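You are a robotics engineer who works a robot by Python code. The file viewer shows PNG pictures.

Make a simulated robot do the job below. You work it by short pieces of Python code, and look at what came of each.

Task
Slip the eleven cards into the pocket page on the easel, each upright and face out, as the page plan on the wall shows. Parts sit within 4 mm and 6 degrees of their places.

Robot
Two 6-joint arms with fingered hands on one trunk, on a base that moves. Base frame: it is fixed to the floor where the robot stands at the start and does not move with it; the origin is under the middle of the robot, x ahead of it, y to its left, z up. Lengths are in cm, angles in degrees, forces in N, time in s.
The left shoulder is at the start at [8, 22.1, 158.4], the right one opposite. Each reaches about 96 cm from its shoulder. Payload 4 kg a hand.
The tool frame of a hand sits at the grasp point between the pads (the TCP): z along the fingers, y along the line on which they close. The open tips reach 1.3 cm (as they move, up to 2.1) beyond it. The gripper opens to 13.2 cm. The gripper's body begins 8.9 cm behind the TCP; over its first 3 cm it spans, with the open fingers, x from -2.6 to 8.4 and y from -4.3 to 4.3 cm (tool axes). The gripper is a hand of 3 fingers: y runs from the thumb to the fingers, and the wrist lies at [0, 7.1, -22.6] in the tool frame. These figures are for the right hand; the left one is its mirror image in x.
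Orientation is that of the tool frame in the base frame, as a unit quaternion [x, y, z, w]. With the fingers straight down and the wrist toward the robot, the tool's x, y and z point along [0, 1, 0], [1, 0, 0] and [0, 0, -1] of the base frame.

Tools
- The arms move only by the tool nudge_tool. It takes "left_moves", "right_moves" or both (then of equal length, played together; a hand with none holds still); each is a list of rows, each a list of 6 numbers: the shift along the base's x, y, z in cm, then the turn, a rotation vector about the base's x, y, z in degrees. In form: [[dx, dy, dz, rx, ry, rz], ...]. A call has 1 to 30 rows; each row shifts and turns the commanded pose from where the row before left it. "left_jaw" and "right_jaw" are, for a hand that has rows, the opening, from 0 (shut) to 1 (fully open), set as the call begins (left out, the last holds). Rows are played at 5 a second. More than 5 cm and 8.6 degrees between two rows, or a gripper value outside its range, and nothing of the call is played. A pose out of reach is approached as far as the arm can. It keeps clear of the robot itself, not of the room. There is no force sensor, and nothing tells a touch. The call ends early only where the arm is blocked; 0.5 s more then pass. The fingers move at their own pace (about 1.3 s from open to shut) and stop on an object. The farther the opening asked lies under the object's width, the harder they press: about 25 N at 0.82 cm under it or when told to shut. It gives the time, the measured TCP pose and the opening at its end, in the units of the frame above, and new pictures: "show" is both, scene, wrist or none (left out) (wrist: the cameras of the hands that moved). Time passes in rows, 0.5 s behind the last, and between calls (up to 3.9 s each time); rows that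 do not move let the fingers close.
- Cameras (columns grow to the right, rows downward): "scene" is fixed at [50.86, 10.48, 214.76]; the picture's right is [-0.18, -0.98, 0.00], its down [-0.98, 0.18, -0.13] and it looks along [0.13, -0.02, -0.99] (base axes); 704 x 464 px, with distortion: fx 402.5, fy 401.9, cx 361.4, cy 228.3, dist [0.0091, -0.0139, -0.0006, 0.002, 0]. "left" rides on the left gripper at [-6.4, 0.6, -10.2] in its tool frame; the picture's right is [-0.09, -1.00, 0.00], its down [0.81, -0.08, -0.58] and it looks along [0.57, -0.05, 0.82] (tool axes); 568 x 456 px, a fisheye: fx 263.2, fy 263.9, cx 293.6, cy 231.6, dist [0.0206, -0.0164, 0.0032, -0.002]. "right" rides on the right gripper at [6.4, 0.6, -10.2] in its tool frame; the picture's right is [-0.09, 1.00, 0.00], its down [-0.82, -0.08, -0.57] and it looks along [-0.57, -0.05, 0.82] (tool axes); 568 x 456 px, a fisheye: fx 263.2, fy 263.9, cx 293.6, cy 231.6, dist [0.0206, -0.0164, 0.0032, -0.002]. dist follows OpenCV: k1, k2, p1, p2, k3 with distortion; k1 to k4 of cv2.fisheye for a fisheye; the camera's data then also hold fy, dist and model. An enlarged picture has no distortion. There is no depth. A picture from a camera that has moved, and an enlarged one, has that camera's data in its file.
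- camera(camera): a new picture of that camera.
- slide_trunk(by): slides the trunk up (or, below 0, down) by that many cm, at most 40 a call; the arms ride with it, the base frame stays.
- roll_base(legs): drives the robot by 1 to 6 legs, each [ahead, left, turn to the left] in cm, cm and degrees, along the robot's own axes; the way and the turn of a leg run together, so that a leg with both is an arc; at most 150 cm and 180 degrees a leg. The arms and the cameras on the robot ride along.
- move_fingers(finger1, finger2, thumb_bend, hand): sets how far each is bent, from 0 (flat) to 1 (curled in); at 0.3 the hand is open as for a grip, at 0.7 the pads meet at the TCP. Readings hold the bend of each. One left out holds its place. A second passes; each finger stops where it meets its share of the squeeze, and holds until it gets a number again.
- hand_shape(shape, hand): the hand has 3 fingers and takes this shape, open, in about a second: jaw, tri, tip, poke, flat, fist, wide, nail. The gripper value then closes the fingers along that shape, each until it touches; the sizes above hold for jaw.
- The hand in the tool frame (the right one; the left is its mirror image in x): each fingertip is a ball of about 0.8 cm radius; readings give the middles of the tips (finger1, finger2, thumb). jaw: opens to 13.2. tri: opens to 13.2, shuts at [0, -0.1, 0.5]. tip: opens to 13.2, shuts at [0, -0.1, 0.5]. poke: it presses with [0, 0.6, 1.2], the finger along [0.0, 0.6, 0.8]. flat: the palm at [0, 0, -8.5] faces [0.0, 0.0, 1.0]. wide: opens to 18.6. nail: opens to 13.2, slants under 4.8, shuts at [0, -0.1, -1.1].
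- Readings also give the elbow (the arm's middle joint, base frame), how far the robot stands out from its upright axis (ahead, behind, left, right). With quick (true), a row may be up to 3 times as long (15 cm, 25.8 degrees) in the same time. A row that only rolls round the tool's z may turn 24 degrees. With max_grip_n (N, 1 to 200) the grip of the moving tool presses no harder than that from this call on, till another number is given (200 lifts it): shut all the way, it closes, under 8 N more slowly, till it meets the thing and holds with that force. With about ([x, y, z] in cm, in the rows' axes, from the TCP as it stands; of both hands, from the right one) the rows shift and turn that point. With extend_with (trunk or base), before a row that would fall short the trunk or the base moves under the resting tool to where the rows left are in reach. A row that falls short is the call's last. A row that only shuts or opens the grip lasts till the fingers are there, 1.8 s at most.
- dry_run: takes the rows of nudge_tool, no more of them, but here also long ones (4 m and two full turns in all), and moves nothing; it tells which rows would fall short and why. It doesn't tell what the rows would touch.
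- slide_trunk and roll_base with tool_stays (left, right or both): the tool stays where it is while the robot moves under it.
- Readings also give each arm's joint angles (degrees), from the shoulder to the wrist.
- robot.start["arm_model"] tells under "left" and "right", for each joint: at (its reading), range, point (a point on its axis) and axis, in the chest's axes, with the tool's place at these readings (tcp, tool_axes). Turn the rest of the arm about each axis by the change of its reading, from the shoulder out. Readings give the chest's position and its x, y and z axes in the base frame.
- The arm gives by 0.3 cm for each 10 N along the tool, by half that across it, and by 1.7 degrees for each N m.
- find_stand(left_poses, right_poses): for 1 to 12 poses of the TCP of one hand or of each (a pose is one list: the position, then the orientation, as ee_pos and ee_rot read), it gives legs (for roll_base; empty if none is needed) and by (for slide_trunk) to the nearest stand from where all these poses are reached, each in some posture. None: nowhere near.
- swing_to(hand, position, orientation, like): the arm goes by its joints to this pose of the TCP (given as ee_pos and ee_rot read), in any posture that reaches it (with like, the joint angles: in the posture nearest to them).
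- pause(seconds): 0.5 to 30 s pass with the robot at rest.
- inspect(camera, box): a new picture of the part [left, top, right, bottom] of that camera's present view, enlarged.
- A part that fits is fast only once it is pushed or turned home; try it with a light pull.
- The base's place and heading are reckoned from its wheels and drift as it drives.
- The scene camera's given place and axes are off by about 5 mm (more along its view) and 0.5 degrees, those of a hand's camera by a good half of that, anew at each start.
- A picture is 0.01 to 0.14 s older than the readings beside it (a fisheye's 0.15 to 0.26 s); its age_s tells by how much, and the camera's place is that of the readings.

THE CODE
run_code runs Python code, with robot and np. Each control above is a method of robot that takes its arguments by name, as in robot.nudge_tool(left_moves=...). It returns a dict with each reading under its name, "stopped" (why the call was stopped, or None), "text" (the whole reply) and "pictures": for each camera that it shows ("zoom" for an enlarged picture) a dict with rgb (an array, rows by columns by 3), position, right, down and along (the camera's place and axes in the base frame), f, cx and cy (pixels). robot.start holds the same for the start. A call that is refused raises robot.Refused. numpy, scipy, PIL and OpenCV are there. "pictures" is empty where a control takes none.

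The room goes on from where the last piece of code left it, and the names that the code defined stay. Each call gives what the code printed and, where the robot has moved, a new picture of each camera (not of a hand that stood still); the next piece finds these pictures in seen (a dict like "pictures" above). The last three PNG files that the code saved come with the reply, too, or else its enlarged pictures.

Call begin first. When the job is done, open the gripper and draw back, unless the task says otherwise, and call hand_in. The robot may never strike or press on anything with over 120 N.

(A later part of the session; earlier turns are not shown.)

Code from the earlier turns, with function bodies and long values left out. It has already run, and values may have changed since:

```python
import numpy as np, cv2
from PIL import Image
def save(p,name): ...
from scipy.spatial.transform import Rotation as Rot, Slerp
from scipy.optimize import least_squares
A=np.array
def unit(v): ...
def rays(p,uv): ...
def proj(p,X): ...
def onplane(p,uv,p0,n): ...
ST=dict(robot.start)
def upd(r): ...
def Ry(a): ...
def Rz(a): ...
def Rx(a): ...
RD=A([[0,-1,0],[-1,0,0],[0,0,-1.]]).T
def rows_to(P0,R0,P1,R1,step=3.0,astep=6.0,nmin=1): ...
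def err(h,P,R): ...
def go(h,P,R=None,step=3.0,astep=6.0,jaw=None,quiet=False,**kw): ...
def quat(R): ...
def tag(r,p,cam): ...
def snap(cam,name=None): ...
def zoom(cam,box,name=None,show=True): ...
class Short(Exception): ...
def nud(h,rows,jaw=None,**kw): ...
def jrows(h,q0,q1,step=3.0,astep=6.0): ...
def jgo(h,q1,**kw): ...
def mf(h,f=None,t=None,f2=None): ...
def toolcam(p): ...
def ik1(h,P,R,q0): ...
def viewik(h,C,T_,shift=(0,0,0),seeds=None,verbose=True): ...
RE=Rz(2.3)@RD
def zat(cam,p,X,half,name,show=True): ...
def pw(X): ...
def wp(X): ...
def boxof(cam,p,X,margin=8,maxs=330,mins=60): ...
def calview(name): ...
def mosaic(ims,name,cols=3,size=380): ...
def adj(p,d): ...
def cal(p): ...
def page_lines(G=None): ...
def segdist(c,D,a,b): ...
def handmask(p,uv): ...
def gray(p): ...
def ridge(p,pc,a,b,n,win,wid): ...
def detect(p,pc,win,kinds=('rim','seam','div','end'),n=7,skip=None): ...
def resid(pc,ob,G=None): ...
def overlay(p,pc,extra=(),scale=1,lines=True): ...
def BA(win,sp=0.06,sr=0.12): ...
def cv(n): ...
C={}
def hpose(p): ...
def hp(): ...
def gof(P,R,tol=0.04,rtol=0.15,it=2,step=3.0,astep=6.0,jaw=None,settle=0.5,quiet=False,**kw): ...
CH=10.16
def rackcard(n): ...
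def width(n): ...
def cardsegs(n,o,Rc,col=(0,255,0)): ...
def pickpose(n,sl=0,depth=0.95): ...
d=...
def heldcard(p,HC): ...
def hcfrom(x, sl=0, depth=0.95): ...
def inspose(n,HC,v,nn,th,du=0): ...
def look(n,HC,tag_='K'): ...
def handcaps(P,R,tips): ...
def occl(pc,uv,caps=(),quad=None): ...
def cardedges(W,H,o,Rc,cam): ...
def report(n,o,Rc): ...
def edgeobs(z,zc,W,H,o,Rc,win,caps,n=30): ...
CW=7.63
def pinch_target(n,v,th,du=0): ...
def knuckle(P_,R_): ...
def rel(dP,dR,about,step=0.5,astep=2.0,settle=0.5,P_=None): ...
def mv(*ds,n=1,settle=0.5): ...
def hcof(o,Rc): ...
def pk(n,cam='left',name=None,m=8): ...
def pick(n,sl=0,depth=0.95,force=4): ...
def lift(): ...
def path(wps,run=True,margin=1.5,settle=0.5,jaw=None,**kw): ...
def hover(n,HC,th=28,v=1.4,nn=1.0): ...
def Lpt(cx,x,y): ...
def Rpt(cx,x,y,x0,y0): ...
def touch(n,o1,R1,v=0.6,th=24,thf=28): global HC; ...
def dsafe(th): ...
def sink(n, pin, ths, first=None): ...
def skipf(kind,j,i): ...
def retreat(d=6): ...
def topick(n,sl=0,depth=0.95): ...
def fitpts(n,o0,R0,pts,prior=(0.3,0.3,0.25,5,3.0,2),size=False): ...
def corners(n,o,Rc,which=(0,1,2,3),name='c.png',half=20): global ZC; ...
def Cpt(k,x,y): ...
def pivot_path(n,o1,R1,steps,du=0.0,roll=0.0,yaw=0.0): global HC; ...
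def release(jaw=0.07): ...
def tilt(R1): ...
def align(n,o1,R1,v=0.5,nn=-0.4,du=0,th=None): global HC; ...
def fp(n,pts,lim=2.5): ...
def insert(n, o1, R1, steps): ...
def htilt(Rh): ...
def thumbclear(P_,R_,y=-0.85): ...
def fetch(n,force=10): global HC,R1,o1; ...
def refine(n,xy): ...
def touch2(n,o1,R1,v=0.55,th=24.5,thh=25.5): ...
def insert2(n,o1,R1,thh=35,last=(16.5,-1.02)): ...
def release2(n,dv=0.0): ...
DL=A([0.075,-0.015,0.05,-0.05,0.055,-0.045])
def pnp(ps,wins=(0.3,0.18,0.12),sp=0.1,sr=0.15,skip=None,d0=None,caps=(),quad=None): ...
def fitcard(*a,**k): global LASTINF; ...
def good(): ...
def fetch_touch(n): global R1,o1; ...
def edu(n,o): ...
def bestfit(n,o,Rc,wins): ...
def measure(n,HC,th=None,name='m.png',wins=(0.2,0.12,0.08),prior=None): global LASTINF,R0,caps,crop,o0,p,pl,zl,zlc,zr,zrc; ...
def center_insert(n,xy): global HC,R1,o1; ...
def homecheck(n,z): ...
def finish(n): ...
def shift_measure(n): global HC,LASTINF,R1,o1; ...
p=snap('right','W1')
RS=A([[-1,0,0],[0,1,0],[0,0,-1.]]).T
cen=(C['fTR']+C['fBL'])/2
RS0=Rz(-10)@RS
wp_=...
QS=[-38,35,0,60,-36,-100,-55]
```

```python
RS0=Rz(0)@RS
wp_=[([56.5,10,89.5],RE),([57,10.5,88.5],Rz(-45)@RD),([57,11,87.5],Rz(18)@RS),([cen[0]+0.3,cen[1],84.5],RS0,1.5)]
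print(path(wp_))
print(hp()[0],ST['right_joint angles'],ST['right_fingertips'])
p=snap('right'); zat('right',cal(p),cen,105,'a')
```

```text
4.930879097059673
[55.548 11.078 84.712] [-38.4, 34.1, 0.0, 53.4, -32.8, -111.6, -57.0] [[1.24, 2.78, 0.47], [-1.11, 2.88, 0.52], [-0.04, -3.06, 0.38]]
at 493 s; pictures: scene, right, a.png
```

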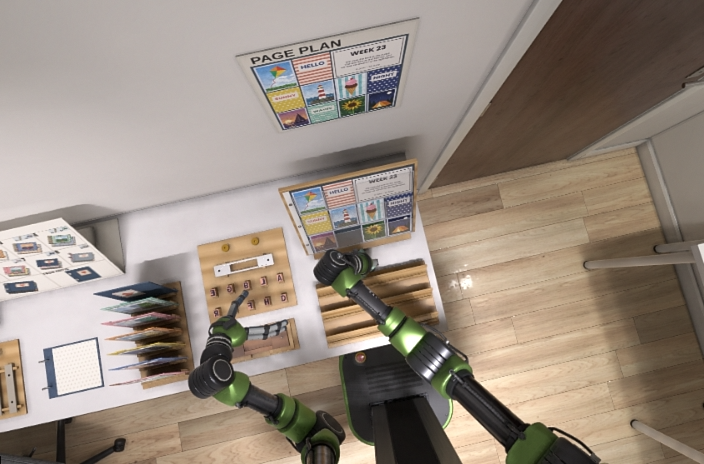

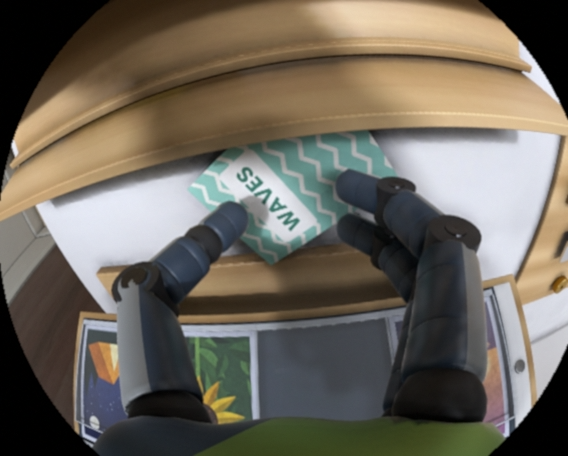

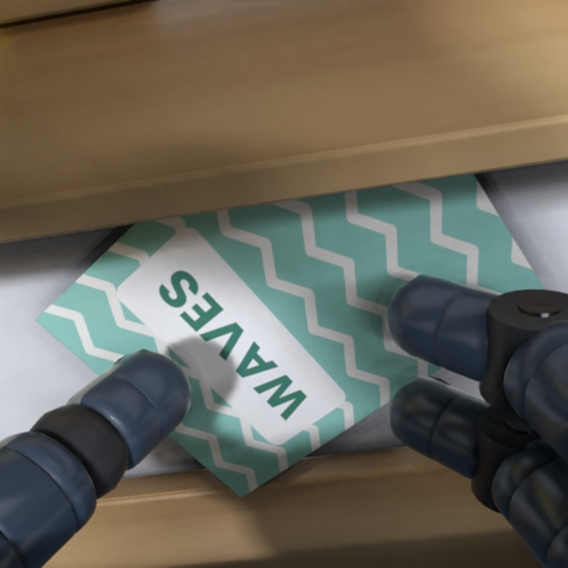

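```python
def fing():
    z=zoom('right',[195,160,415,280],None); return z
def shift_of(a,b,box):
    l,t,r,bm=box; A_=cv2.cvtColor(a['rgb'],cv2.COLOR_RGB2GRAY).astype(np.float32); B_=cv2.cvtColor(b['rgb'],cv2.COLOR_RGB2GRAY).astype(np.float32)
    m=cv2.matchTemplate(B_[t-12:bm+12,l-12:r+12],A_[t:bm,l:r],cv2.TM_CCOEFF_NORMED); _,v,_,(x,y)=cv2.minMaxLoc(m); return (x-12,y-12,round(v,2))
def wcard(z,tl,tr,bl=None,h=81.08):
    X=onplane(cal(z),[tl,tr],[0,0,h],[0,0,1]); r=unit(X[1]-X[0]); upv=A([-r[1],r[0],0]); print(' TL',X[0],'TR',X[1],'w',np.linalg.norm(X[1]-X[0]),'heading',np.degrees(np.arctan2(upv[1],upv[0])),'centre',X.mean(0)-upv*CH/2); return X
gof(A([55.6,11.05,83.0]),RS0,it=2,step=0.6)
f0=fing(); ims=[f0['rgb']]
for k in range(5):
    mv([0,0,-0.13],n=1,settle=0.6); f1=fing(); ims.append(f1['rgb']); print(k,hp()[0],ST['right_ee_pos'],ST['right_fingertips'],ST['right_bend'])
mosaic([ims[0][130:440],ims[3][130:440],ims[4][130:440],ims[5][130:440]],'m.png',cols=2,size=568)
```

```text
at [55.443 11.067 83.04 ] err [-0.157  0.017  0.04 ] [ 0.138  0.12  -0.225] q [-38.6, 34.4, 0.0, 50.1, -31.8, -108.9, -55.1] w 4.1
0 [55.275 11.182 82.836] [55.55, 11.11, 82.78] [[1.24, 2.78, 0.47], [-1.11, 2.88, 0.52], [-0.04, -3.06, 0.38]] [0.58, 0.58, 0.57]
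1 [55.416 11.107 82.73 ] [55.55, 11.19, 82.67] [[1.24, 2.78, 0.47], [-1.11, 2.88, 0.52], [-0.04, -3.06, 0.38]] [0.58, 0.58, 0.57]
2 [55.379 11.207 82.658] [55.66, 11.24, 82.6] [[1.24, 2.78, 0.47], [-1.11, 2.88, 0.52], [-0.04, -3.06, 0.38]] [0.58, 0.58, 0.57]
3 [55.463 11.231 82.721] [55.67, 11.28, 82.6] [[1.24, 2.78, 0.47], [-1.11, 2.88, 0.52], [-0.04, -3.06, 0.38]] [0.58, 0.58, 0.58]
4 [55.477 11.197 82.713] [55.61, 11.21, 82.66] [[1.11, 2.88, 0.48], [-1.12, 2.85, 0.58], [0.05, -2.99, 0.43]] [0.58, 0.58, 0.57]
at 502 s; pictures: scene, right, m.png
```

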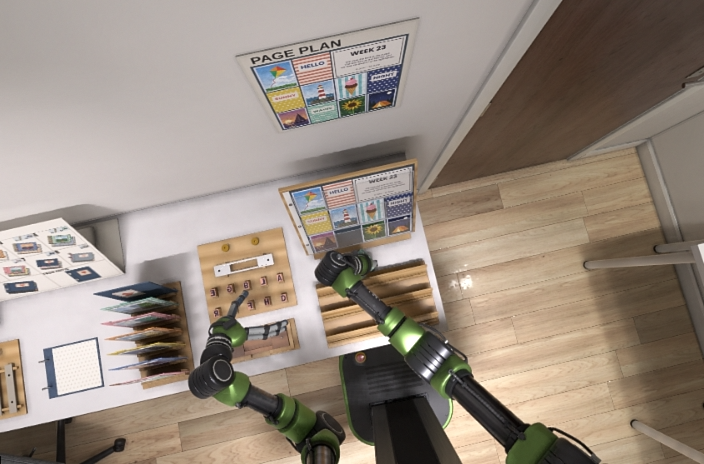

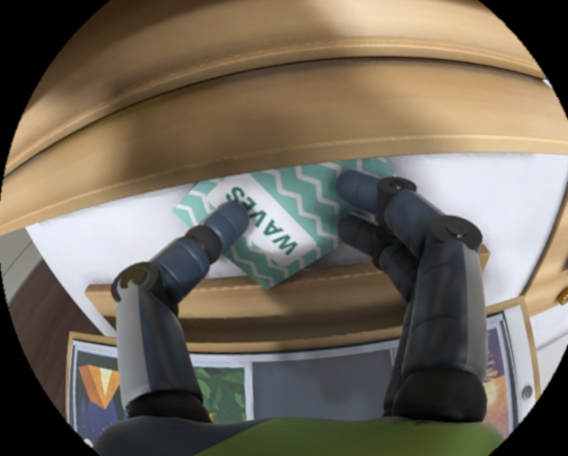

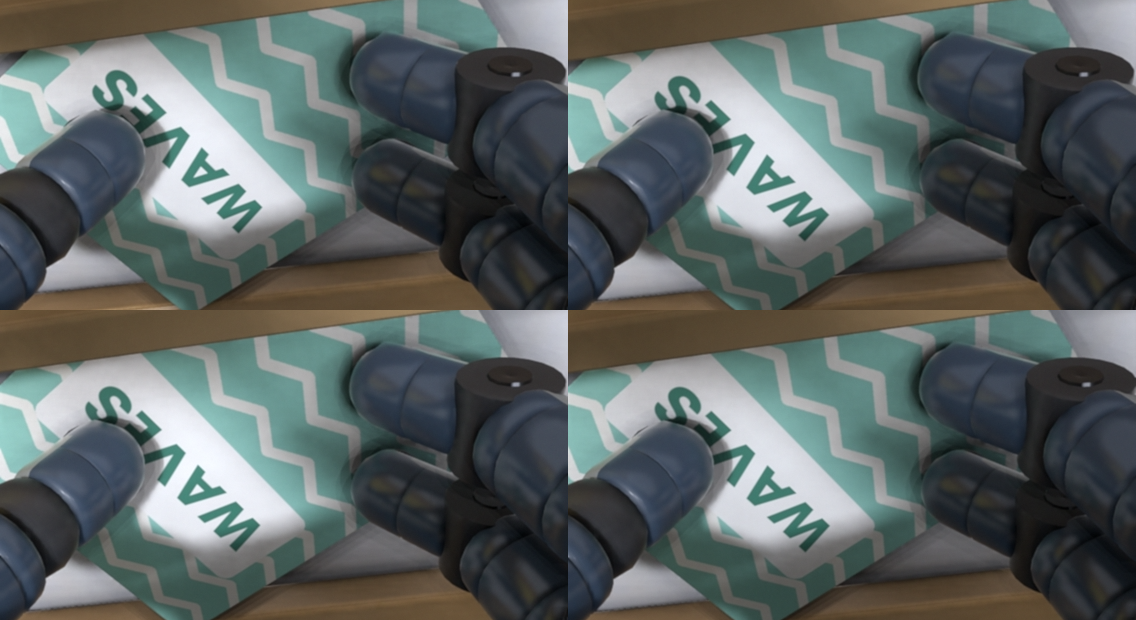

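```python
mv([0,0,0.08],n=1,settle=0.3)
nud('right',[[0.17,0,0,0,0,0]]*3+[[0.07,0,0,0,0,2.0]]*9); upd(robot.pause(seconds=0.5))
print(hp()[0],ST['right_ee_pos'],ST['right_joint angles'],ST['right_fingertips'])
mv([0,0,0.5],[0,0,0.8],n=2)
p=snap('right'); z=zat('right',cal(p),[57,11,81],125,'a')
```

```text
Traceback (most recent call last):
  File "code95", line 2, in <module>
    mv([0,0,0.08],n=1,settle=0.3)
    ~~^^^^^^^^^^^^^^^^^^^^^^^^^^^
  File "code35", line 6, in mv
    nud('right',rows); upd(robot.pause(seconds=settle))
                           ~~~~~~~~~~~^^^^^^^^^^^^^^^^
Refused: 0.3 is not a number from 0.5 to 30
at 502 s; pictures: scene
```

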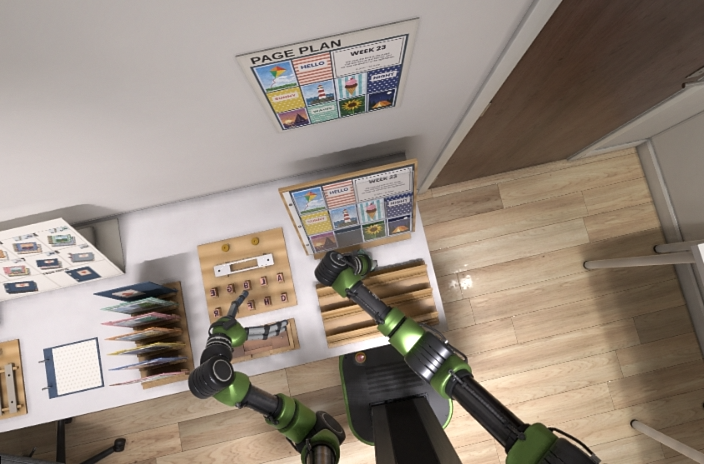

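```python
nud('right',[[0.17,0,0,0,0,0]]*3+[[0.07,0,0,0,0,2.0]]*9); upd(robot.pause(seconds=0.5))
print(hp()[0],ST['right_ee_pos'],ST['right_joint angles'],ST['right_fingertips'])
mv([0,0,0.5],[0,0,0.8],n=2)
p=snap('right'); z=zat('right',cal(p),[57,11,81],125,'a')
```

```text
[56.668 11.128 82.782] [56.69, 11.22, 82.65] [-39.1, 32.3, 0.0, 52.8, -37.8, -99.5, -70.0] [[1.11, 2.88, 0.48], [-1.12, 2.85, 0.58], [0.05, -2.99, 0.43]]
at 507 s; pictures: scene, right, a.png
```

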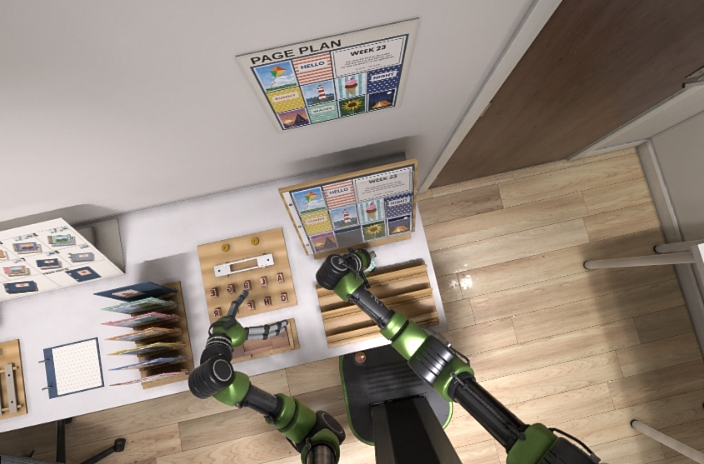

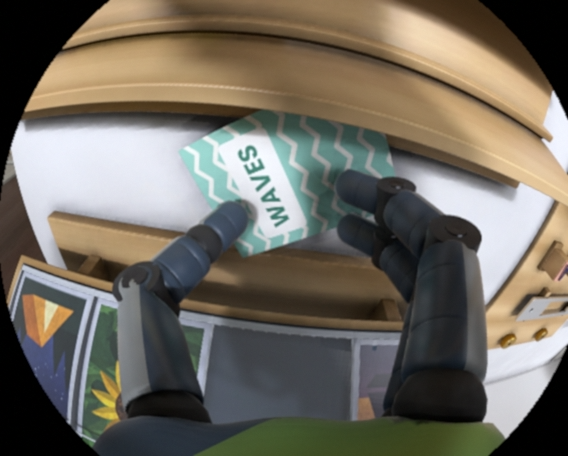

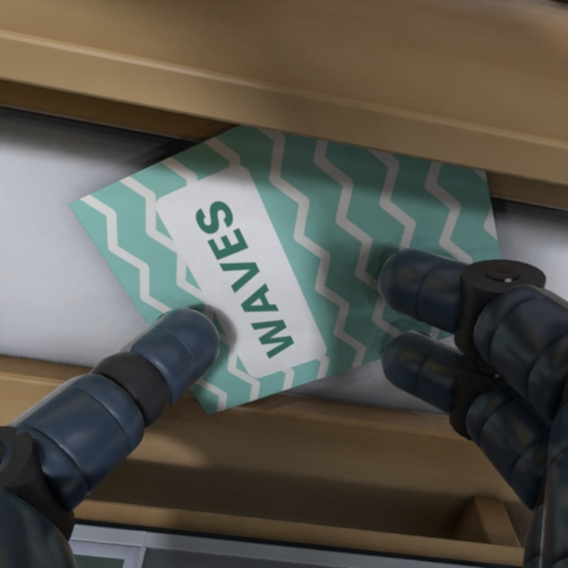

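```python
X=wcard(z,[208,414],[72,205])
pl=snap('left'); zz=zat('left',cal(pl),hp()[0]+A([0,0,0]),32,None); save(dict(rgb=zz['rgb'][::-1,::-1]),'a.png')
```

```text
TL [61.605  9.084 81.08 ] TR [55.219  4.878 81.08 ] w 7.647177965282686 heading -56.632331663100665 centre [55.618 11.224 81.08 ]
at 507 s; pictures: a.png
```

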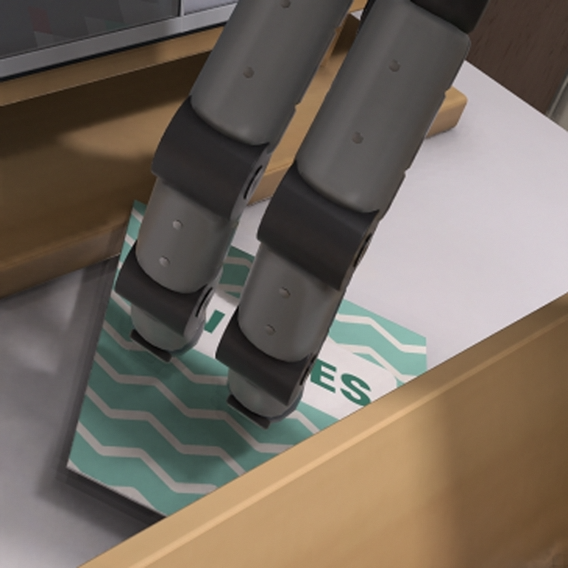

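```python
def hp2():
    P_,R_=hp(); return (P_+A(ST['right_ee_pos']))/2,R_
def thumbat(xy,yaw,z=81.6,ty=-7.5):
    R=Rz(yaw)@RS; t=R@A([0,ty,0]); return A([xy[0]-t[0],xy[1]-t[1],z]),R
P,R=thumbat((54.55,3.3),-9)
print(P,[P+R@A(t) for t in([1.2,7.4,.5],[-1.2,7.4,.5])],ik1('right',P,R,QS),ik1('right',P+A([0,0,2.6]),R,QS))
path([([P[0],P[1],84.3],R,1.0)],jaw=1.0,settle=1.5)
path([([P[0],P[1],82.9],R,0.5)])
Pm,Rm=hp2(); print(Pm-P,np.degrees(Rot.from_matrix(Rm@R.T).as_rotvec()),[Pm+Rm@A(t) for t in ST['right_fingertips']])
pl=snap('left'); zz=zat('left',cal(pl),[56,14,81],40,None); save(dict(rgb=zz['rgb'][::-1,::-1]),'a.png')
```

```text
[55.723 10.708 81.6  ] [array([55.696, 18.204, 81.1  ]), array([58.066, 17.829, 81.1  ])] (array([ -37.346,   38.798,    0.   ,   39.742,  -27.736, -107.707,  -45.286]), np.True_) (array([ -37.344,   36.876,    0.   ,   47.646,  -28.787, -112.977,  -48.307]), np.True_)
[ 0.072 -0.101  1.238] [-0.032  0.098 -0.249] [array([55.813, 18.061, 82.353]), array([58.114, 17.696, 82.37 ]), array([54.597,  3.193, 82.434])]
at 512 s; pictures: scene, right, a.png
```

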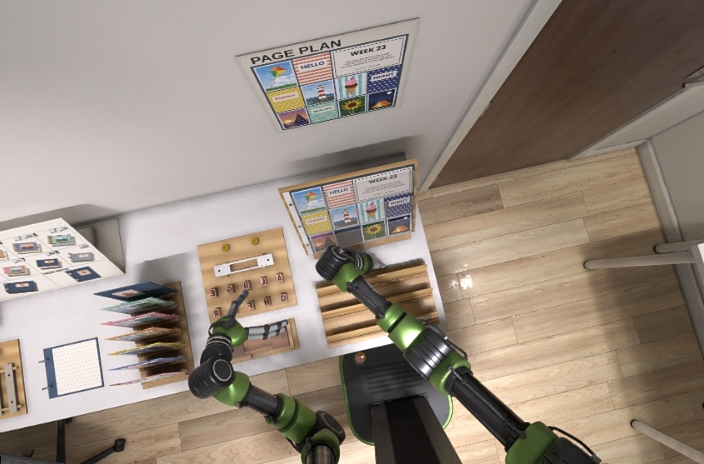

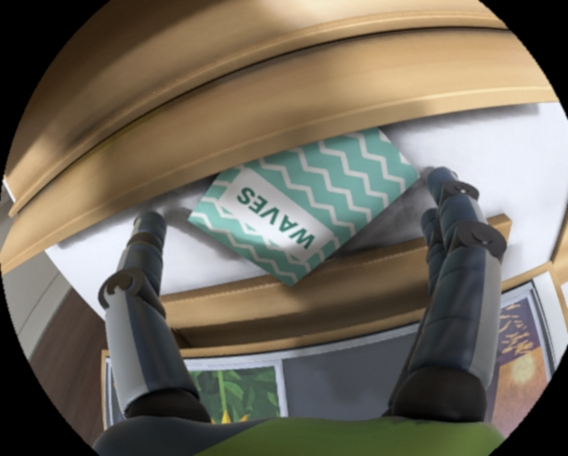

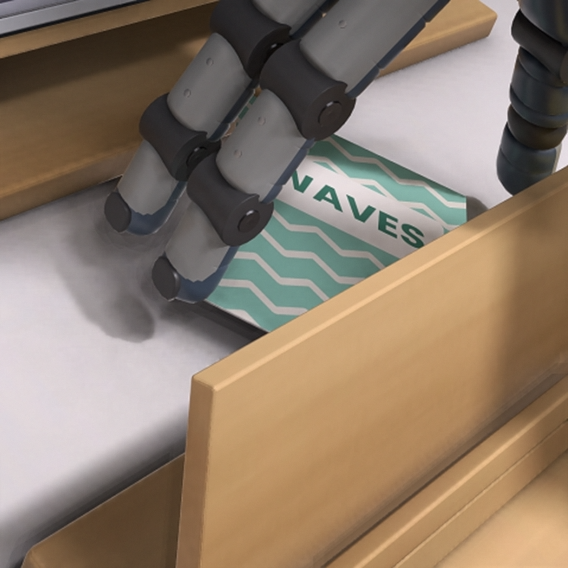

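```python
mv([0,0,0.5],n=1); mf('right',0.2,None); upd(robot.pause(seconds=0.5)); print(ST['right_fingertips'],ST['right_bend'])
Pm,Rm=hp2(); T_=[Pm+Rm@A(t) for t in ST['right_fingertips']]; print(T_)
assert T_[0][1]>19.0 and max(t[2] for t in ST['right_fingertips'])<0.65
d=A([54.55-T_[2][0],3.6-T_[2][1],0]); mv(d,n=1); mv([0,0,81.2-T_[2][2]],n=6)
Pm,Rm=hp2(); print(Pm,[Pm+Rm@A(t) for t in ST['right_fingertips']])
p=snap('right'); zat('right',cal(p),[55,5,81],45,'a')
```

```text
[[1.17, 8.03, 0.17], [-1.23, 8.28, 0.1], [-0.01, -7.51, 0.41]] [0.24, 0.22, 0.3]
[array([55.906, 18.738, 83.238]), array([58.315, 18.597, 83.306]), array([54.557,  3.212, 83.034])]
Traceback (most recent call last):
  File "code99", line 4, in <module>
    assert T_[0][1]>19.0 and max(t[2] for t in ST['right_fingertips'])<0.65
           ^^^^^^^^^^^^^^^^^^^^^^^^^^^^^^^^^^^^^^^^^^^^^^^^^^^^^^^^^^^^^^^^
AssertionError
at 515 s; pictures: scene, right
```

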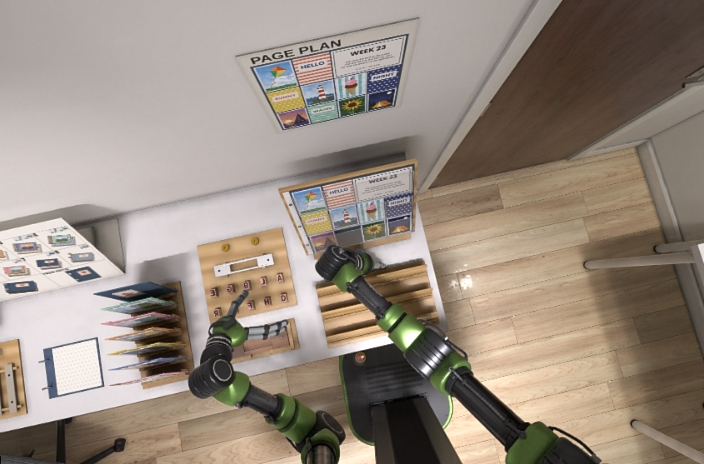

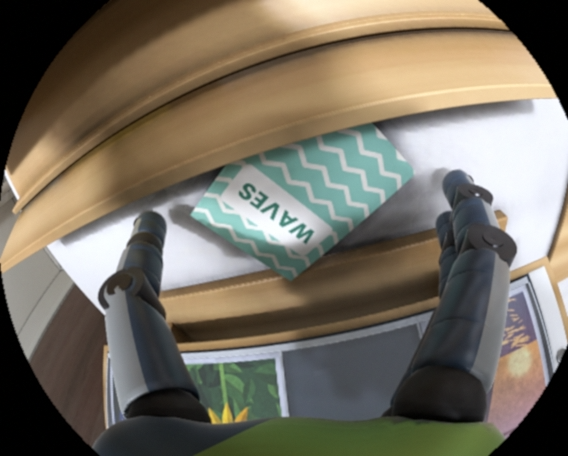

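```python
Pm,Rm=hp2(); T_=[Pm+Rm@A(t) for t in ST['right_fingertips']]
mv([54.5-T_[2][0],3.65-T_[2][1],0],n=1); mv([0,0,81.2-T_[2][2]],n=6)
Pm,Rm=hp2(); T_=[Pm+Rm@A(t) for t in ST['right_fingertips']]; print(T_)
assert abs(T_[2][2]-81.2)<0.2
rows=[[0,0.28,0,0,0,0]]*3+[[0.16,0.19,0,0,0,1.0]]*6
nud('right',rows,about=(T_[2]-Pm).tolist()); upd(robot.pause(seconds=0.5))
Pm,Rm=hp2(); T_=[Pm+Rm@A(t) for t in ST['right_fingertips']]; print(T_)
p=snap('right'); z=zat('right',cal(p),[57,9,81],125,'a')
```

```text
[array([55.946, 19.207, 81.337]), array([58.33 , 19.346, 81.532]), array([54.608,  3.68 , 81.129])]
[array([55.289, 21.254, 81.329]), array([57.644, 21.638, 81.533]), array([55.543,  5.543, 81.035])]
at 522 s; pictures: scene, right, a.png
```

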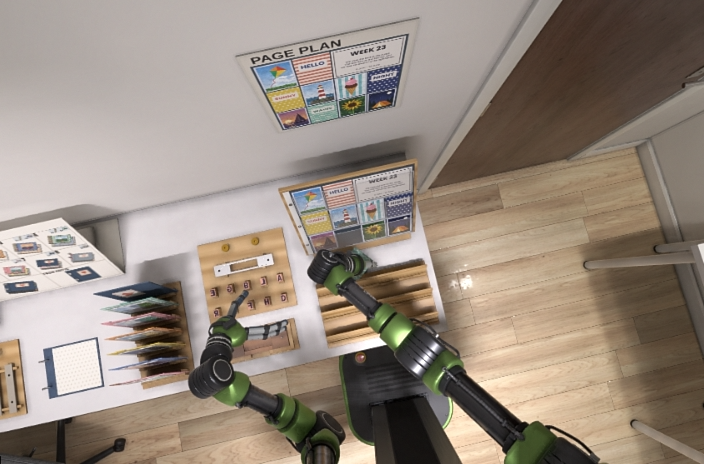

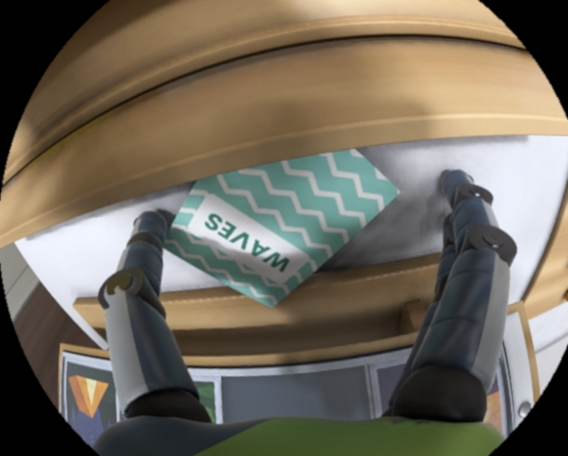

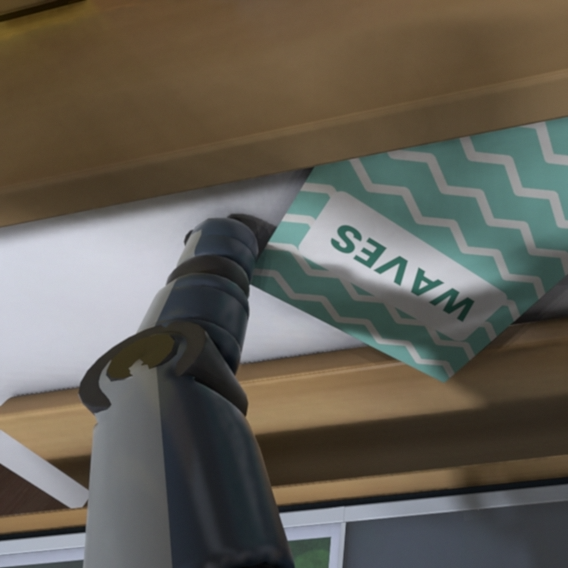

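```python
def wcard2(pp,tl,bl):
    a=onplane(cal(pp),[tl],[0,0,81.15],[0,0,1])[0]; b=onplane(cal(pp),[bl],[0,0,81.03],[0,0,1])[0]; upv=unit((a-b)*[1,1,0]); r=A([upv[1],-upv[0],0]); c=(a+b)/2+r*CW/2
    print(' len %.2f heading %.1f'%(np.linalg.norm(a-b),np.degrees(np.arctan2(upv[1],upv[0]))),'centre',c,'TL',a,'TR',a+r*CW,'BR',b+r*CW,'BL',b); return c,upv,r
c_,up_,r_=wcard2(p,[273,307],[399,191]); print((T_[2]-c_)@up_,(T_[2]-c_)@r_)
```

```text
len 10.10 heading -46.6 centre [56.109 12.084 81.09 ] TL [62.349 11.036 81.15 ] TR [56.804  5.794 81.15 ] BR [49.868 13.133 81.03 ] BL [55.413 18.374 81.03 ]
4.365313549010066 4.903756337153964
at 522 s; pictures: none, as the robot has not moved
```

```python
rows=[[0.25,0.14,0,0,0,0.6]]*11
nud('right',rows,about=(T_[2]-Pm).tolist()); upd(robot.pause(seconds=0.5))
Pm,Rm=hp2(); T_=[Pm+Rm@A(t) for t in ST['right_fingertips']]; print(T_,ST['right_joint angles'])
p=snap('right'); Image.fromarray(p['rgb'][100:360,110:480]).resize((740,520),Image.LANCZOS).save('a.png')
```

```text
[array([56.216, 22.662, 81.355]), array([58.513, 23.312, 81.562]), array([58.267,  7.086, 80.955])] [-40.0, 52.7, 0.0, 13.0, -30.8, -91.7, -46.8]
at 525 s; pictures: scene, right, a.png
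```

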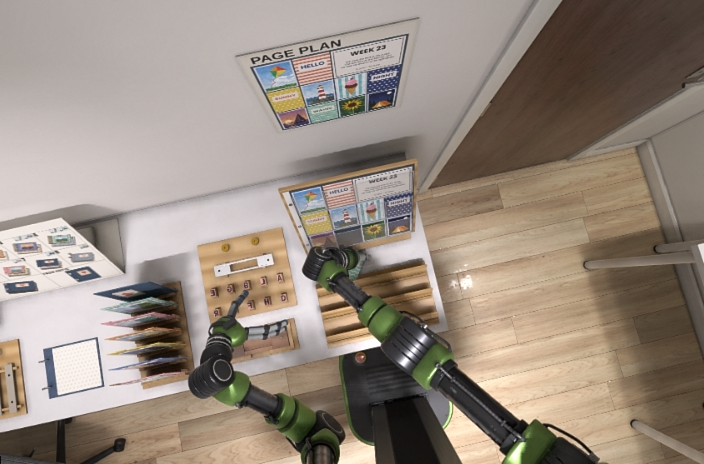

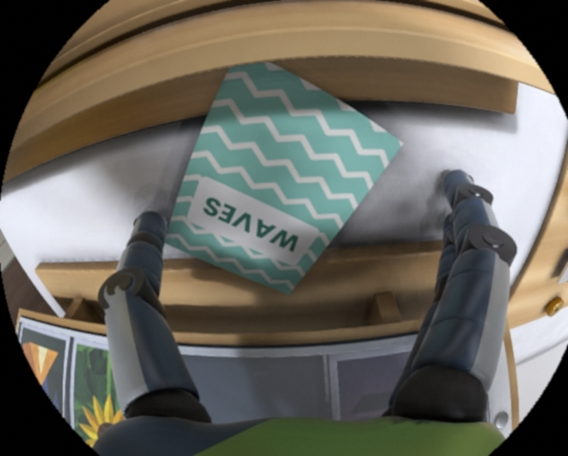

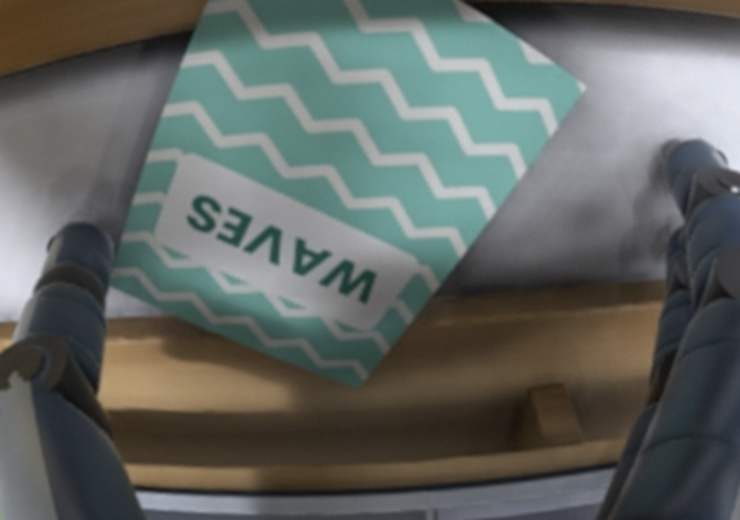

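```python
c_,up_,r_=wcard2(p,[290,293],[403,143]); psi=np.degrees(np.arctan2(up_[1],up_[0]))
def gapclear(X): return min(X[0]-(53.55-0.042*X[1]),(61.3-0.036*X[1]-0.02*0)-X[0])-0.9
for yaw in(psi,-25,-20,-15):
  for s in(-0.6,0,0.6):
    R=Rz(yaw)@RS; P=c_+A([s,0,0]); P[2]=81.6
    cl=[round(gapclear(P+R@A(t)),2) for o in(5.6,4.7) for t in([1.2,o,0],[-1.2,o,0],[0,-o,0])]
    print(round(yaw),s,cl,[(np.round(q[[3,5]]),bool(ok)) for q,ok in(ik1('right',P+A([0,0,dz]),R,QS) for dz in(0,2,4))])
```

```text
len 10.15 heading -31.0 centre [56.844 13.812 81.09 ] TL [63.156 14.473 81.15 ] TR [59.231  7.931 81.15 ] BR [50.532 13.15  81.03 ] BL [54.457 19.693 81.03 ]
-31 -0.6 [np.float64(1.61), np.float64(-0.4), np.float64(-0.71), np.float64(2.1), np.float64(0.09), np.float64(-0.21)] [(array([  12., -102.]), False), (array([  19., -108.]), True), (array([  32., -116.]), True)]
-31 0 [np.float64(1.01), np.float64(-1.0), np.float64(-0.11), np.float64(1.5), np.float64(-0.51), np.float64(0.39)] [(array([  12., -102.]), False), (array([  12., -104.]), False), (array([  28., -114.]), True)]
-31 0.6 [np.float64(0.41), np.float64(-1.6), np.float64(0.49), np.float64(0.9), np.float64(-1.11), np.float64(0.99)] [(array([  12., -102.]), False), (array([  12., -104.]), False), (array([  21., -111.]), True)]
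-25 -0.6 [np.float64(2.18), np.float64(0.04), np.float64(-0.21), np.float64(2.59), np.float64(0.45), np.float64(0.21)] [(array([  12., -101.]), False), (array([  24., -109.]), True), (array([  34., -115.]), True)]
-25 0 [np.float64(1.58), np.float64(-0.56), np.float64(0.39), np.float64(1.99), np.float64(-0.15), np.float64(0.81)] [(array([  12., -101.]), False), (array([  12., -103.]), True), (array([  31., -114.]), True)]
-25 0.6 [np.float64(0.98), np.float64(-1.16), np.float64(0.99), np.float64(1.39), np.float64(-0.75), np.float64(1.41)] [(array([  12., -100.]), False), (array([  12., -103.]), False), (array([  26., -111.]), True)]
-20 -0.6 [np.float64(2.67), np.float64(0.44), np.float64(0.24), np.float64(3.0), np.float64(0.78), np.float64(0.58)] [(array([  12., -100.]), False), (array([  28., -109.]), True), (array([  36., -115.]), True)]
-20 0 [np.float64(2.07), np.float64(-0.16), np.float64(0.84), np.float64(2.4), np.float64(0.18), np.float64(1.18)] [(array([  12., -100.]), False), (array([  22., -106.]), True), (array([  33., -113.]), True)]
-20 0.6 [np.float64(1.47), np.float64(-0.76), np.float64(1.44), np.float64(1.8), np.float64(-0.42), np.float64(1.78)] [(array([ 12., -99.]), False), (array([  12., -101.]), False), (array([  29., -111.]), True)]
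-15 -0.6 [np.float64(2.9), np.float64(0.87), np.float64(0.7), np.float64(2.64), np.float64(1.13), np.float64(0.97)] [(array([ 12., -99.]), False), (array([  31., -109.]), True), (array([  39., -114.]), True)]
-15 0 [np.float64(2.56), np.float64(0.27), np.float64(1.3), np.float64(2.83), np.float64(0.53), np.float64(1.57)] [(array([ 12., -98.]), False), (array([  26., -107.]), True), (array([  36., -112.]), True)]
-15 0.6 [np.float64(1.96), np.float64(-0.33), np.float64(1.9), np.float64(2.23), np.float64(-0.07), np.float64(2.17)] [(array([ 12., -98.]), False), (array([  19., -103.]), True), (array([  32., -111.]), True)]
at 525 s; pictures: none, as the robot has not moved
```

```python
mv([-0.45,-0.75,0.15],[0,0,0.5],n=2)
r=upd(robot.slide_trunk(by=-2,tool_stays='both')); print(hp2()[0],ST['right_joint angles'],ST['left_ee_pos'],ST['chest position'])
Rg=Rz(-12)@RS; Pg=A([c_[0]-0.2,c_[1]+0.1,81.65])
Pm,Rm=hp2()
path([([Pg[0],Pg[1],82.1],Rz(-4)@RS,0.5)],jaw=0.85,settle=1.0)
path([([Pg[0],Pg[1],82.1],Rg,0.5),(Pg,Rg,0.2)],jaw=0.78,settle=1.0)
Pm,Rm=hp2(); T_=[Pm+Rm@A(t) for t in ST['right_fingertips']]; print(Pm,T_,[round(gapclear(t),2) for t in T_],ST['right_joint angles'])
p=snap('right'); Image.fromarray(p['rgb'][100:360,110:480]).resize((740,520),Image.LANCZOS).save('a.png')
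```

```text
[57.459 13.96  82.24 ] [-39.7, 41.4, 0.0, 39.8, -32.1, -104.9, -55.2] [47.68, 38.62, 103.13] [2.28, 4.08, 139.55]
[56.633 13.927 81.831] [array([56.707, 20.033, 81.285]), array([59.083, 19.522, 81.352]), array([55.439,  8.067, 81.443])] [np.float64(2.97), np.float64(0.61), np.float64(1.33)] [-39.1, 44.9, 0.0, 32.6, -25.4, -108.6, -40.4]
at 533 s; pictures: scene, right, a.png
```

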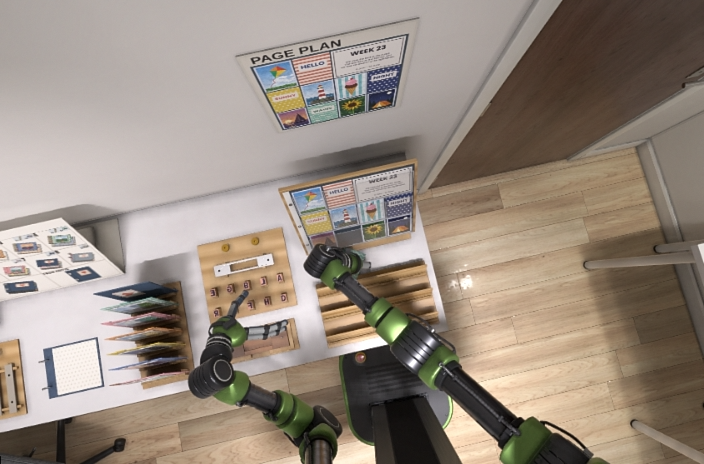

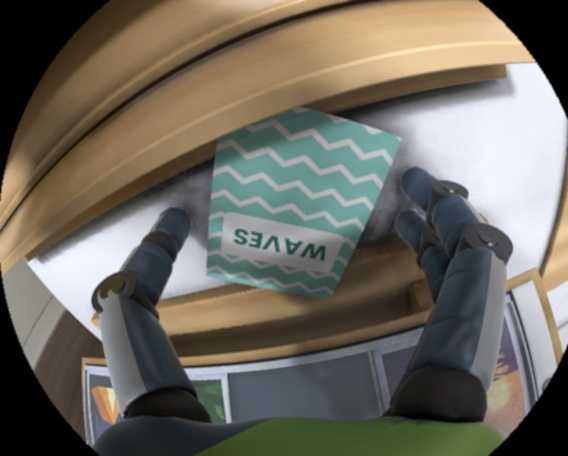

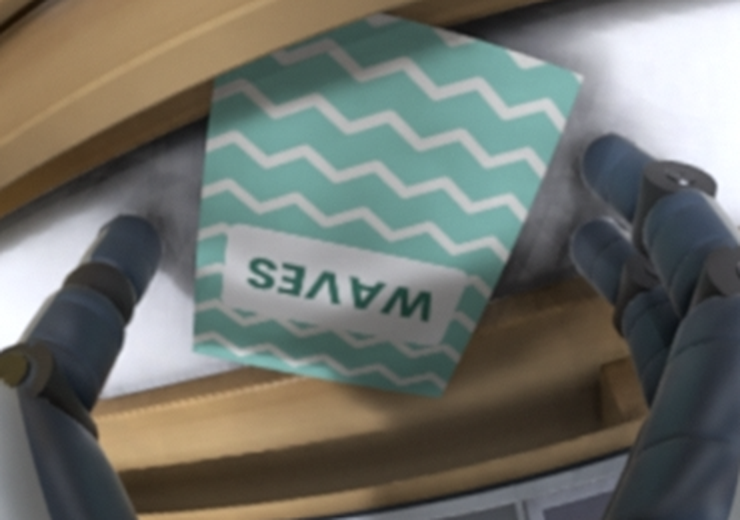

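```python
mv([0,0,-0.24],n=2)
nud('right',[[0]*6]*8,jaw=0.5,max_grip_n=3); upd(robot.pause(seconds=1.5))
Pm,Rm=hp2(); T_=[Pm+Rm@A(t) for t in ST['right_fingertips']]; print(Pm,T_,ST['right_fingertips'],ST['right_gripper_width'])
p=snap('right'); pl=snap('left'); zz=zat('left',cal(pl),[57,14,81.5],40,None)
mosaic([cv2.resize(p['rgb'][80:360,150:430],(568,568),interpolation=cv2.INTER_CUBIC),zz['rgb'][::-1,::-1]],'m.png',cols=2,size=568)
```

```text
[56.559 13.836 81.567] [array([56.216, 18.078, 81.055]), array([58.588, 17.599, 81.038]), array([55.636,  9.738, 81.148])] [[1.21, 4.08, 0.51], [-1.21, 4.1, 0.53], [0.06, -4.2, 0.42]] 6.54
at 538 s; pictures: scene, right, m.png
```

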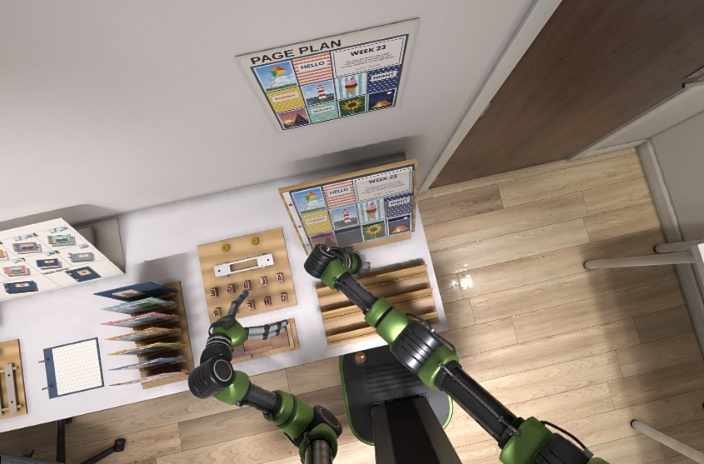

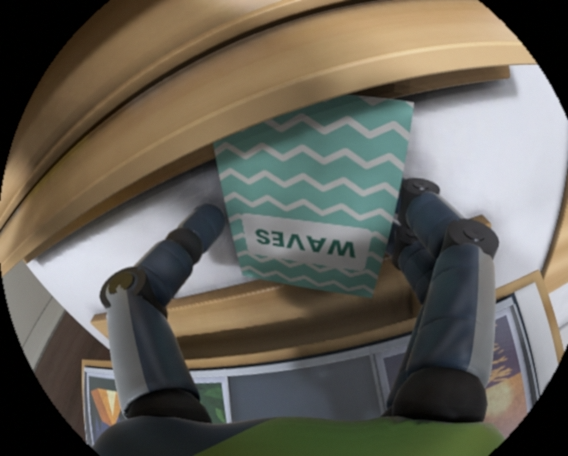

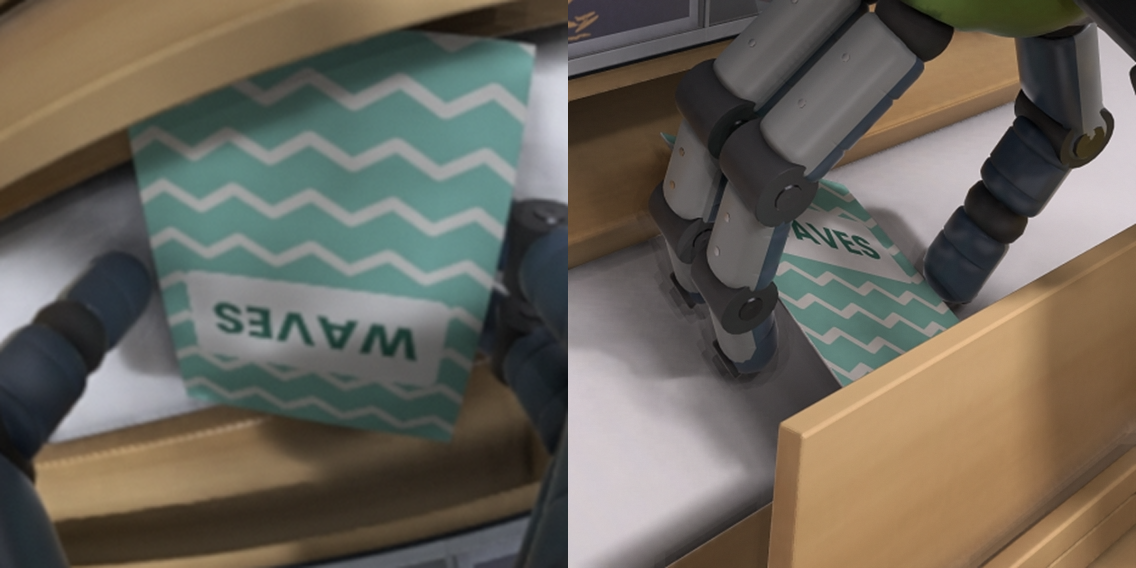

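```python
def cardpnp(obs,o0,R0,edges=()):
    def un(x): return o0+x[:3],Rot.from_rotvec(np.radians(x[3:])).as_matrix()@R0
    def f(x):
        o,Rc=un(x); r=[x/A([3,3,3,30,30,30])*0.01]
        for pc,cx,uv in obs:
            X=o+Rc@A([cx[0]*CW/2,cx[1]*CH,0]); d=unit(rays(pc,uv)[0]); r.append(np.cross(d,X-pc['position']))
        for pc,ca,cb,uv in edges:
            a,b=[o+Rc@A([c[0]*CW/2,c[1]*CH,0]) for c in(ca,cb)]; d=unit(rays(pc,uv)[0]); r.append([(a-pc['position'])@unit(np.cross(d,b-a))])
        return np.concatenate(r)
    s=least_squares(f,np.zeros(6)); o,Rc=un(s.x); print(' max res',np.abs(s.fun[6:]).max().round(3))
    for k,cx in(('BL',(-1,0)),('BR',(1,0)),('TR',(1,1)),('TL',(-1,1))):
        X=o+Rc@A([cx[0]*CW/2,cx[1]*CH,0]); print('  ',k,X,'tool',Rm.T@(X-Pm))
    return o,Rc
pc=cal(p); zc=adj(cal(zz),DL); m2f=lambda x,y:[150+(x+.5)*280/568-.5,80+(y+.5)*280/568-.5]
Rflat=lambda psi:Rz(psi)@A([[0,-1,0],[1,0,0],[0,0,1.]]).T
oW,RW=cardpnp([(pc,(-1,1),m2f(452,442)),(pc,(1,1),m2f(189,401)),(pc,(-1,0),m2f(535,45)),(zc,(-1,1),[567-93,567-134])],A([52,15,81.5]),Rflat(-12),
  edges=[(pc,(1,0),(1,1),m2f(129,130)),(pc,(-1,0),(1,0),m2f(410,31)),(zc,(-1,0),(-1,1),[567-(842-568),567-386])])
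print([Pm+Rm@A(t) for t in ST['right_fingertips']])
```

```text
max res 0.068
   BL [52.279 19.6   83.07 ] tool [ 5.373  4.759 -1.511]
   BR [50.228 12.464 81.311] tool [ 5.914 -2.646  0.248]
   TR [60.014  9.819 80.634] tool [-4.206 -3.22   0.94 ]
   TL [62.065 16.954 82.393] tool [-4.747  4.184 -0.819]
[array([56.216, 18.078, 81.055]), array([58.588, 17.599, 81.038]), array([55.636,  9.738, 81.148])]
at 538 s; pictures: none, as the robot has not moved
```

```python
for j in(0.54,0.58,0.62,0.67,0.73): nud('right',[[0]*6]*2,jaw=j)
upd(robot.pause(seconds=1.0))
Pm,Rm=hp2(); print(Pm,ST['right_fingertips'])
p=snap('right'); pl=snap('left'); zz=zat('left',cal(pl),[57,14,81.5],40,None); zr=zoom('right',[180,90,420,330],None)
mosaic([zr['rgb'],zz['rgb'][::-1,::-1]],'m.png',cols=2,size=568)
```

```text
[56.559 13.837 81.567] [[1.31, 5.57, 0.53], [-1.23, 5.55, 0.56], [-0.08, -5.7, 0.42]]
at 543 s; pictures: scene, right, m.png
```

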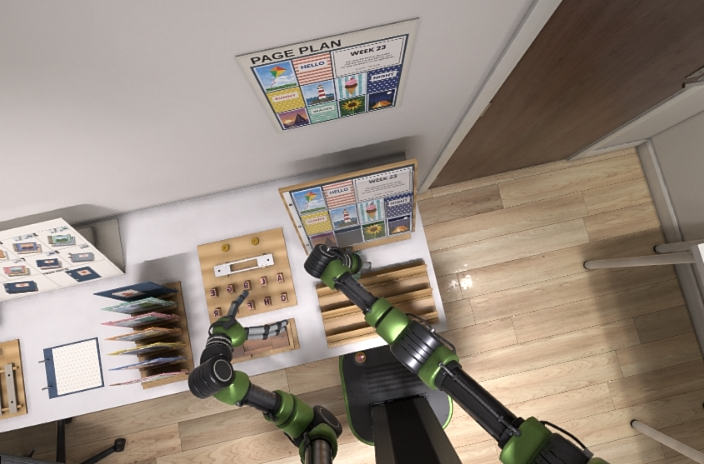

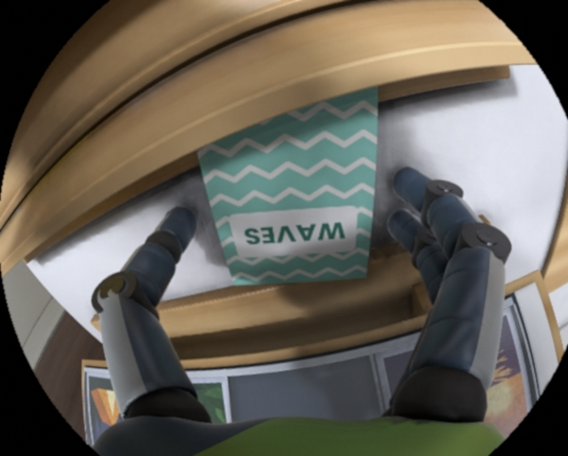

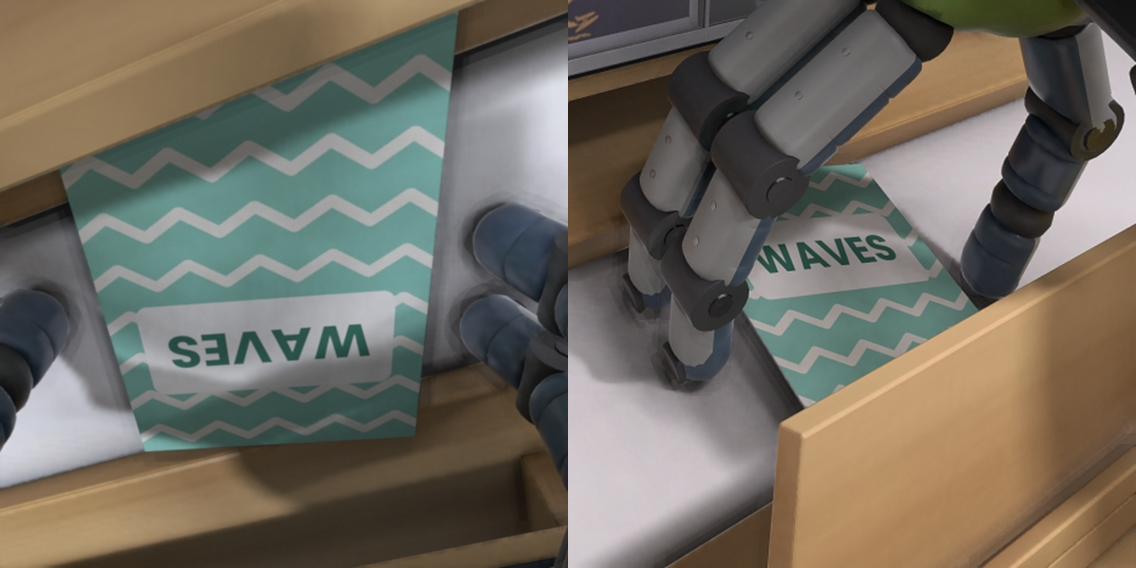

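```python
zrc=cal(zr); zc=adj(cal(zz),DL); fl=lambda x,y:[567-(x-568),567-y]
obs=[(zrc,(-1,1),[415,436]),(zrc,(1,1),[146,452])]; ed=[(zrc,(1,0),(1,1),[62,171]),(zrc,(-1,0),(-1,1),[457,15])]
Pm,Rm=hpose(p)
oW,RW=cardpnp(obs,A([51.5,14.7,81.05]),Rflat(-12),edges=ed)
oW,RW=cardpnp(obs+[(zc,(1,1),fl(863,165))],A([51.5,14.7,81.05]),Rflat(-12),edges=ed+[(zc,(-1,0),(-1,1),fl(804,406)),(zc,(1,0),(1,1),fl(978,311))])
print(np.degrees(np.arctan2(RW[1,1],RW[0,1])),np.degrees(np.arctan2(-Rm[1,0],-Rm[0,0])),Pm,ST['right_ee_pos'])
im=zr['rgb'].copy()
for t in ST['right_fingertips']:
    X=Pm+Rm@A(t); d=unit(X-zrc['position']); e1=unit(np.cross(d,[0,0,1])); e2=np.cross(d,e1)
    uv=proj(zrc,[X+0.8*(e1*np.cos(a)+e2*np.sin(a)) for a in np.linspace(0,2*np.pi,40)]); cv2.polylines(im,[np.round(uv*16).astype(np.int32)],False,(255,255,0),1,cv2.LINE_AA,4)
Image.fromarray(np.clip(im[170:420]*1.5,0,255).astype(np.uint8)).resize((1136,500),Image.LANCZOS).save('a.png')
```

```text
max res 0.0
   BL [51.715 19.048 81.027] tool [5.696 4.029 0.569]
   BR [50.072 11.597 81.016] tool [ 5.769 -3.6    0.58 ]
   TR [59.991  9.41  81.271] tool [-4.387 -3.699  0.34 ]
   TL [61.633 16.861 81.282] tool [-4.461  3.931  0.328]
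 max res 0.075
   BL [51.688 19.053 80.989] tool [5.723 4.029 0.606]
   BR [50.038 11.604 80.885] tool [ 5.804 -3.6    0.711]
   TR [59.953  9.405 81.191] tool [-4.351 -3.712  0.42 ]
   TL [61.602 16.853 81.296] tool [-4.432  3.917  0.315]
-12.508582630839651 -11.877765096487458 [56.458 13.933 81.604] [56.66, 13.74, 81.53]
at 543 s; pictures: a.png
```

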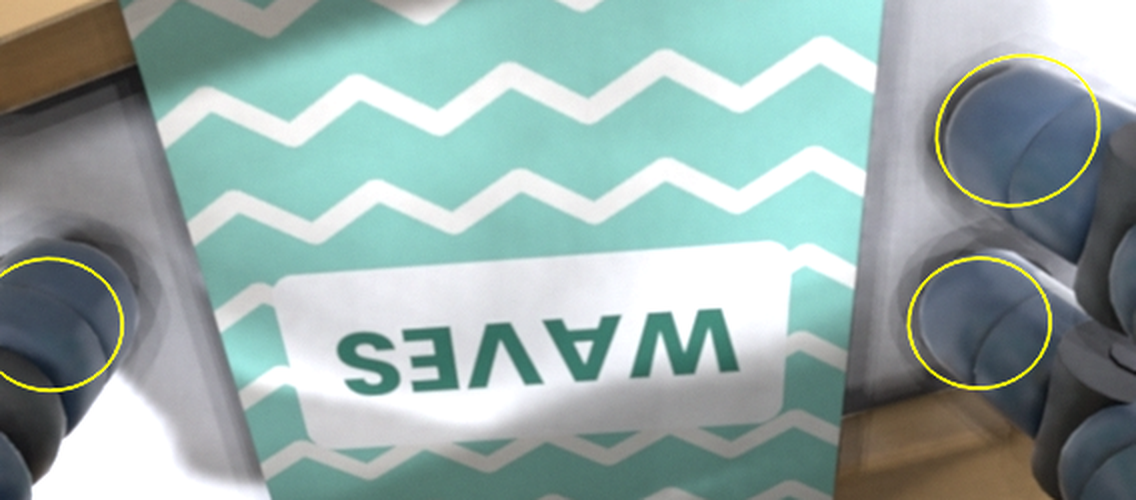

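```python
mv(Rm@A([-0.7,0.2,-0.06]),n=3)
for j in(0.68,0.64,0.612): nud('right',[[0]*6]*2,jaw=j,max_grip_n=4)
Pm,Rm=hp2(); print(Pm,ST['right_fingertips'],[round(gapclear(Pm+Rm@A(t)),2) for t in ST['right_fingertips']])
z0=zoom('right',[180,90,420,330],None)
nud('right',[[0]*6]*4,jaw=0.545,max_grip_n=4); upd(robot.pause(seconds=1.0)); print(ST['right_fingertips'],ST['right_gripper_width'])
p=snap('right'); zr=zoom('right',[180,90,420,330],None)
mosaic([z0['rgb'],zr['rgb']],'m.png',cols=2,size=568)
```

```text
[57.377 13.971 81.576] [[1.18, 4.82, 0.56], [-1.15, 4.77, 0.52], [-0.03, -4.89, 0.4]] [np.float64(2.51), np.float64(0.26), np.float64(2.34)]
[[1.19, 4.42, 0.52], [-1.16, 4.42, 0.56], [-0.01, -4.53, 0.39]] 7.16
at 550 s; pictures: scene, right, m.png
```

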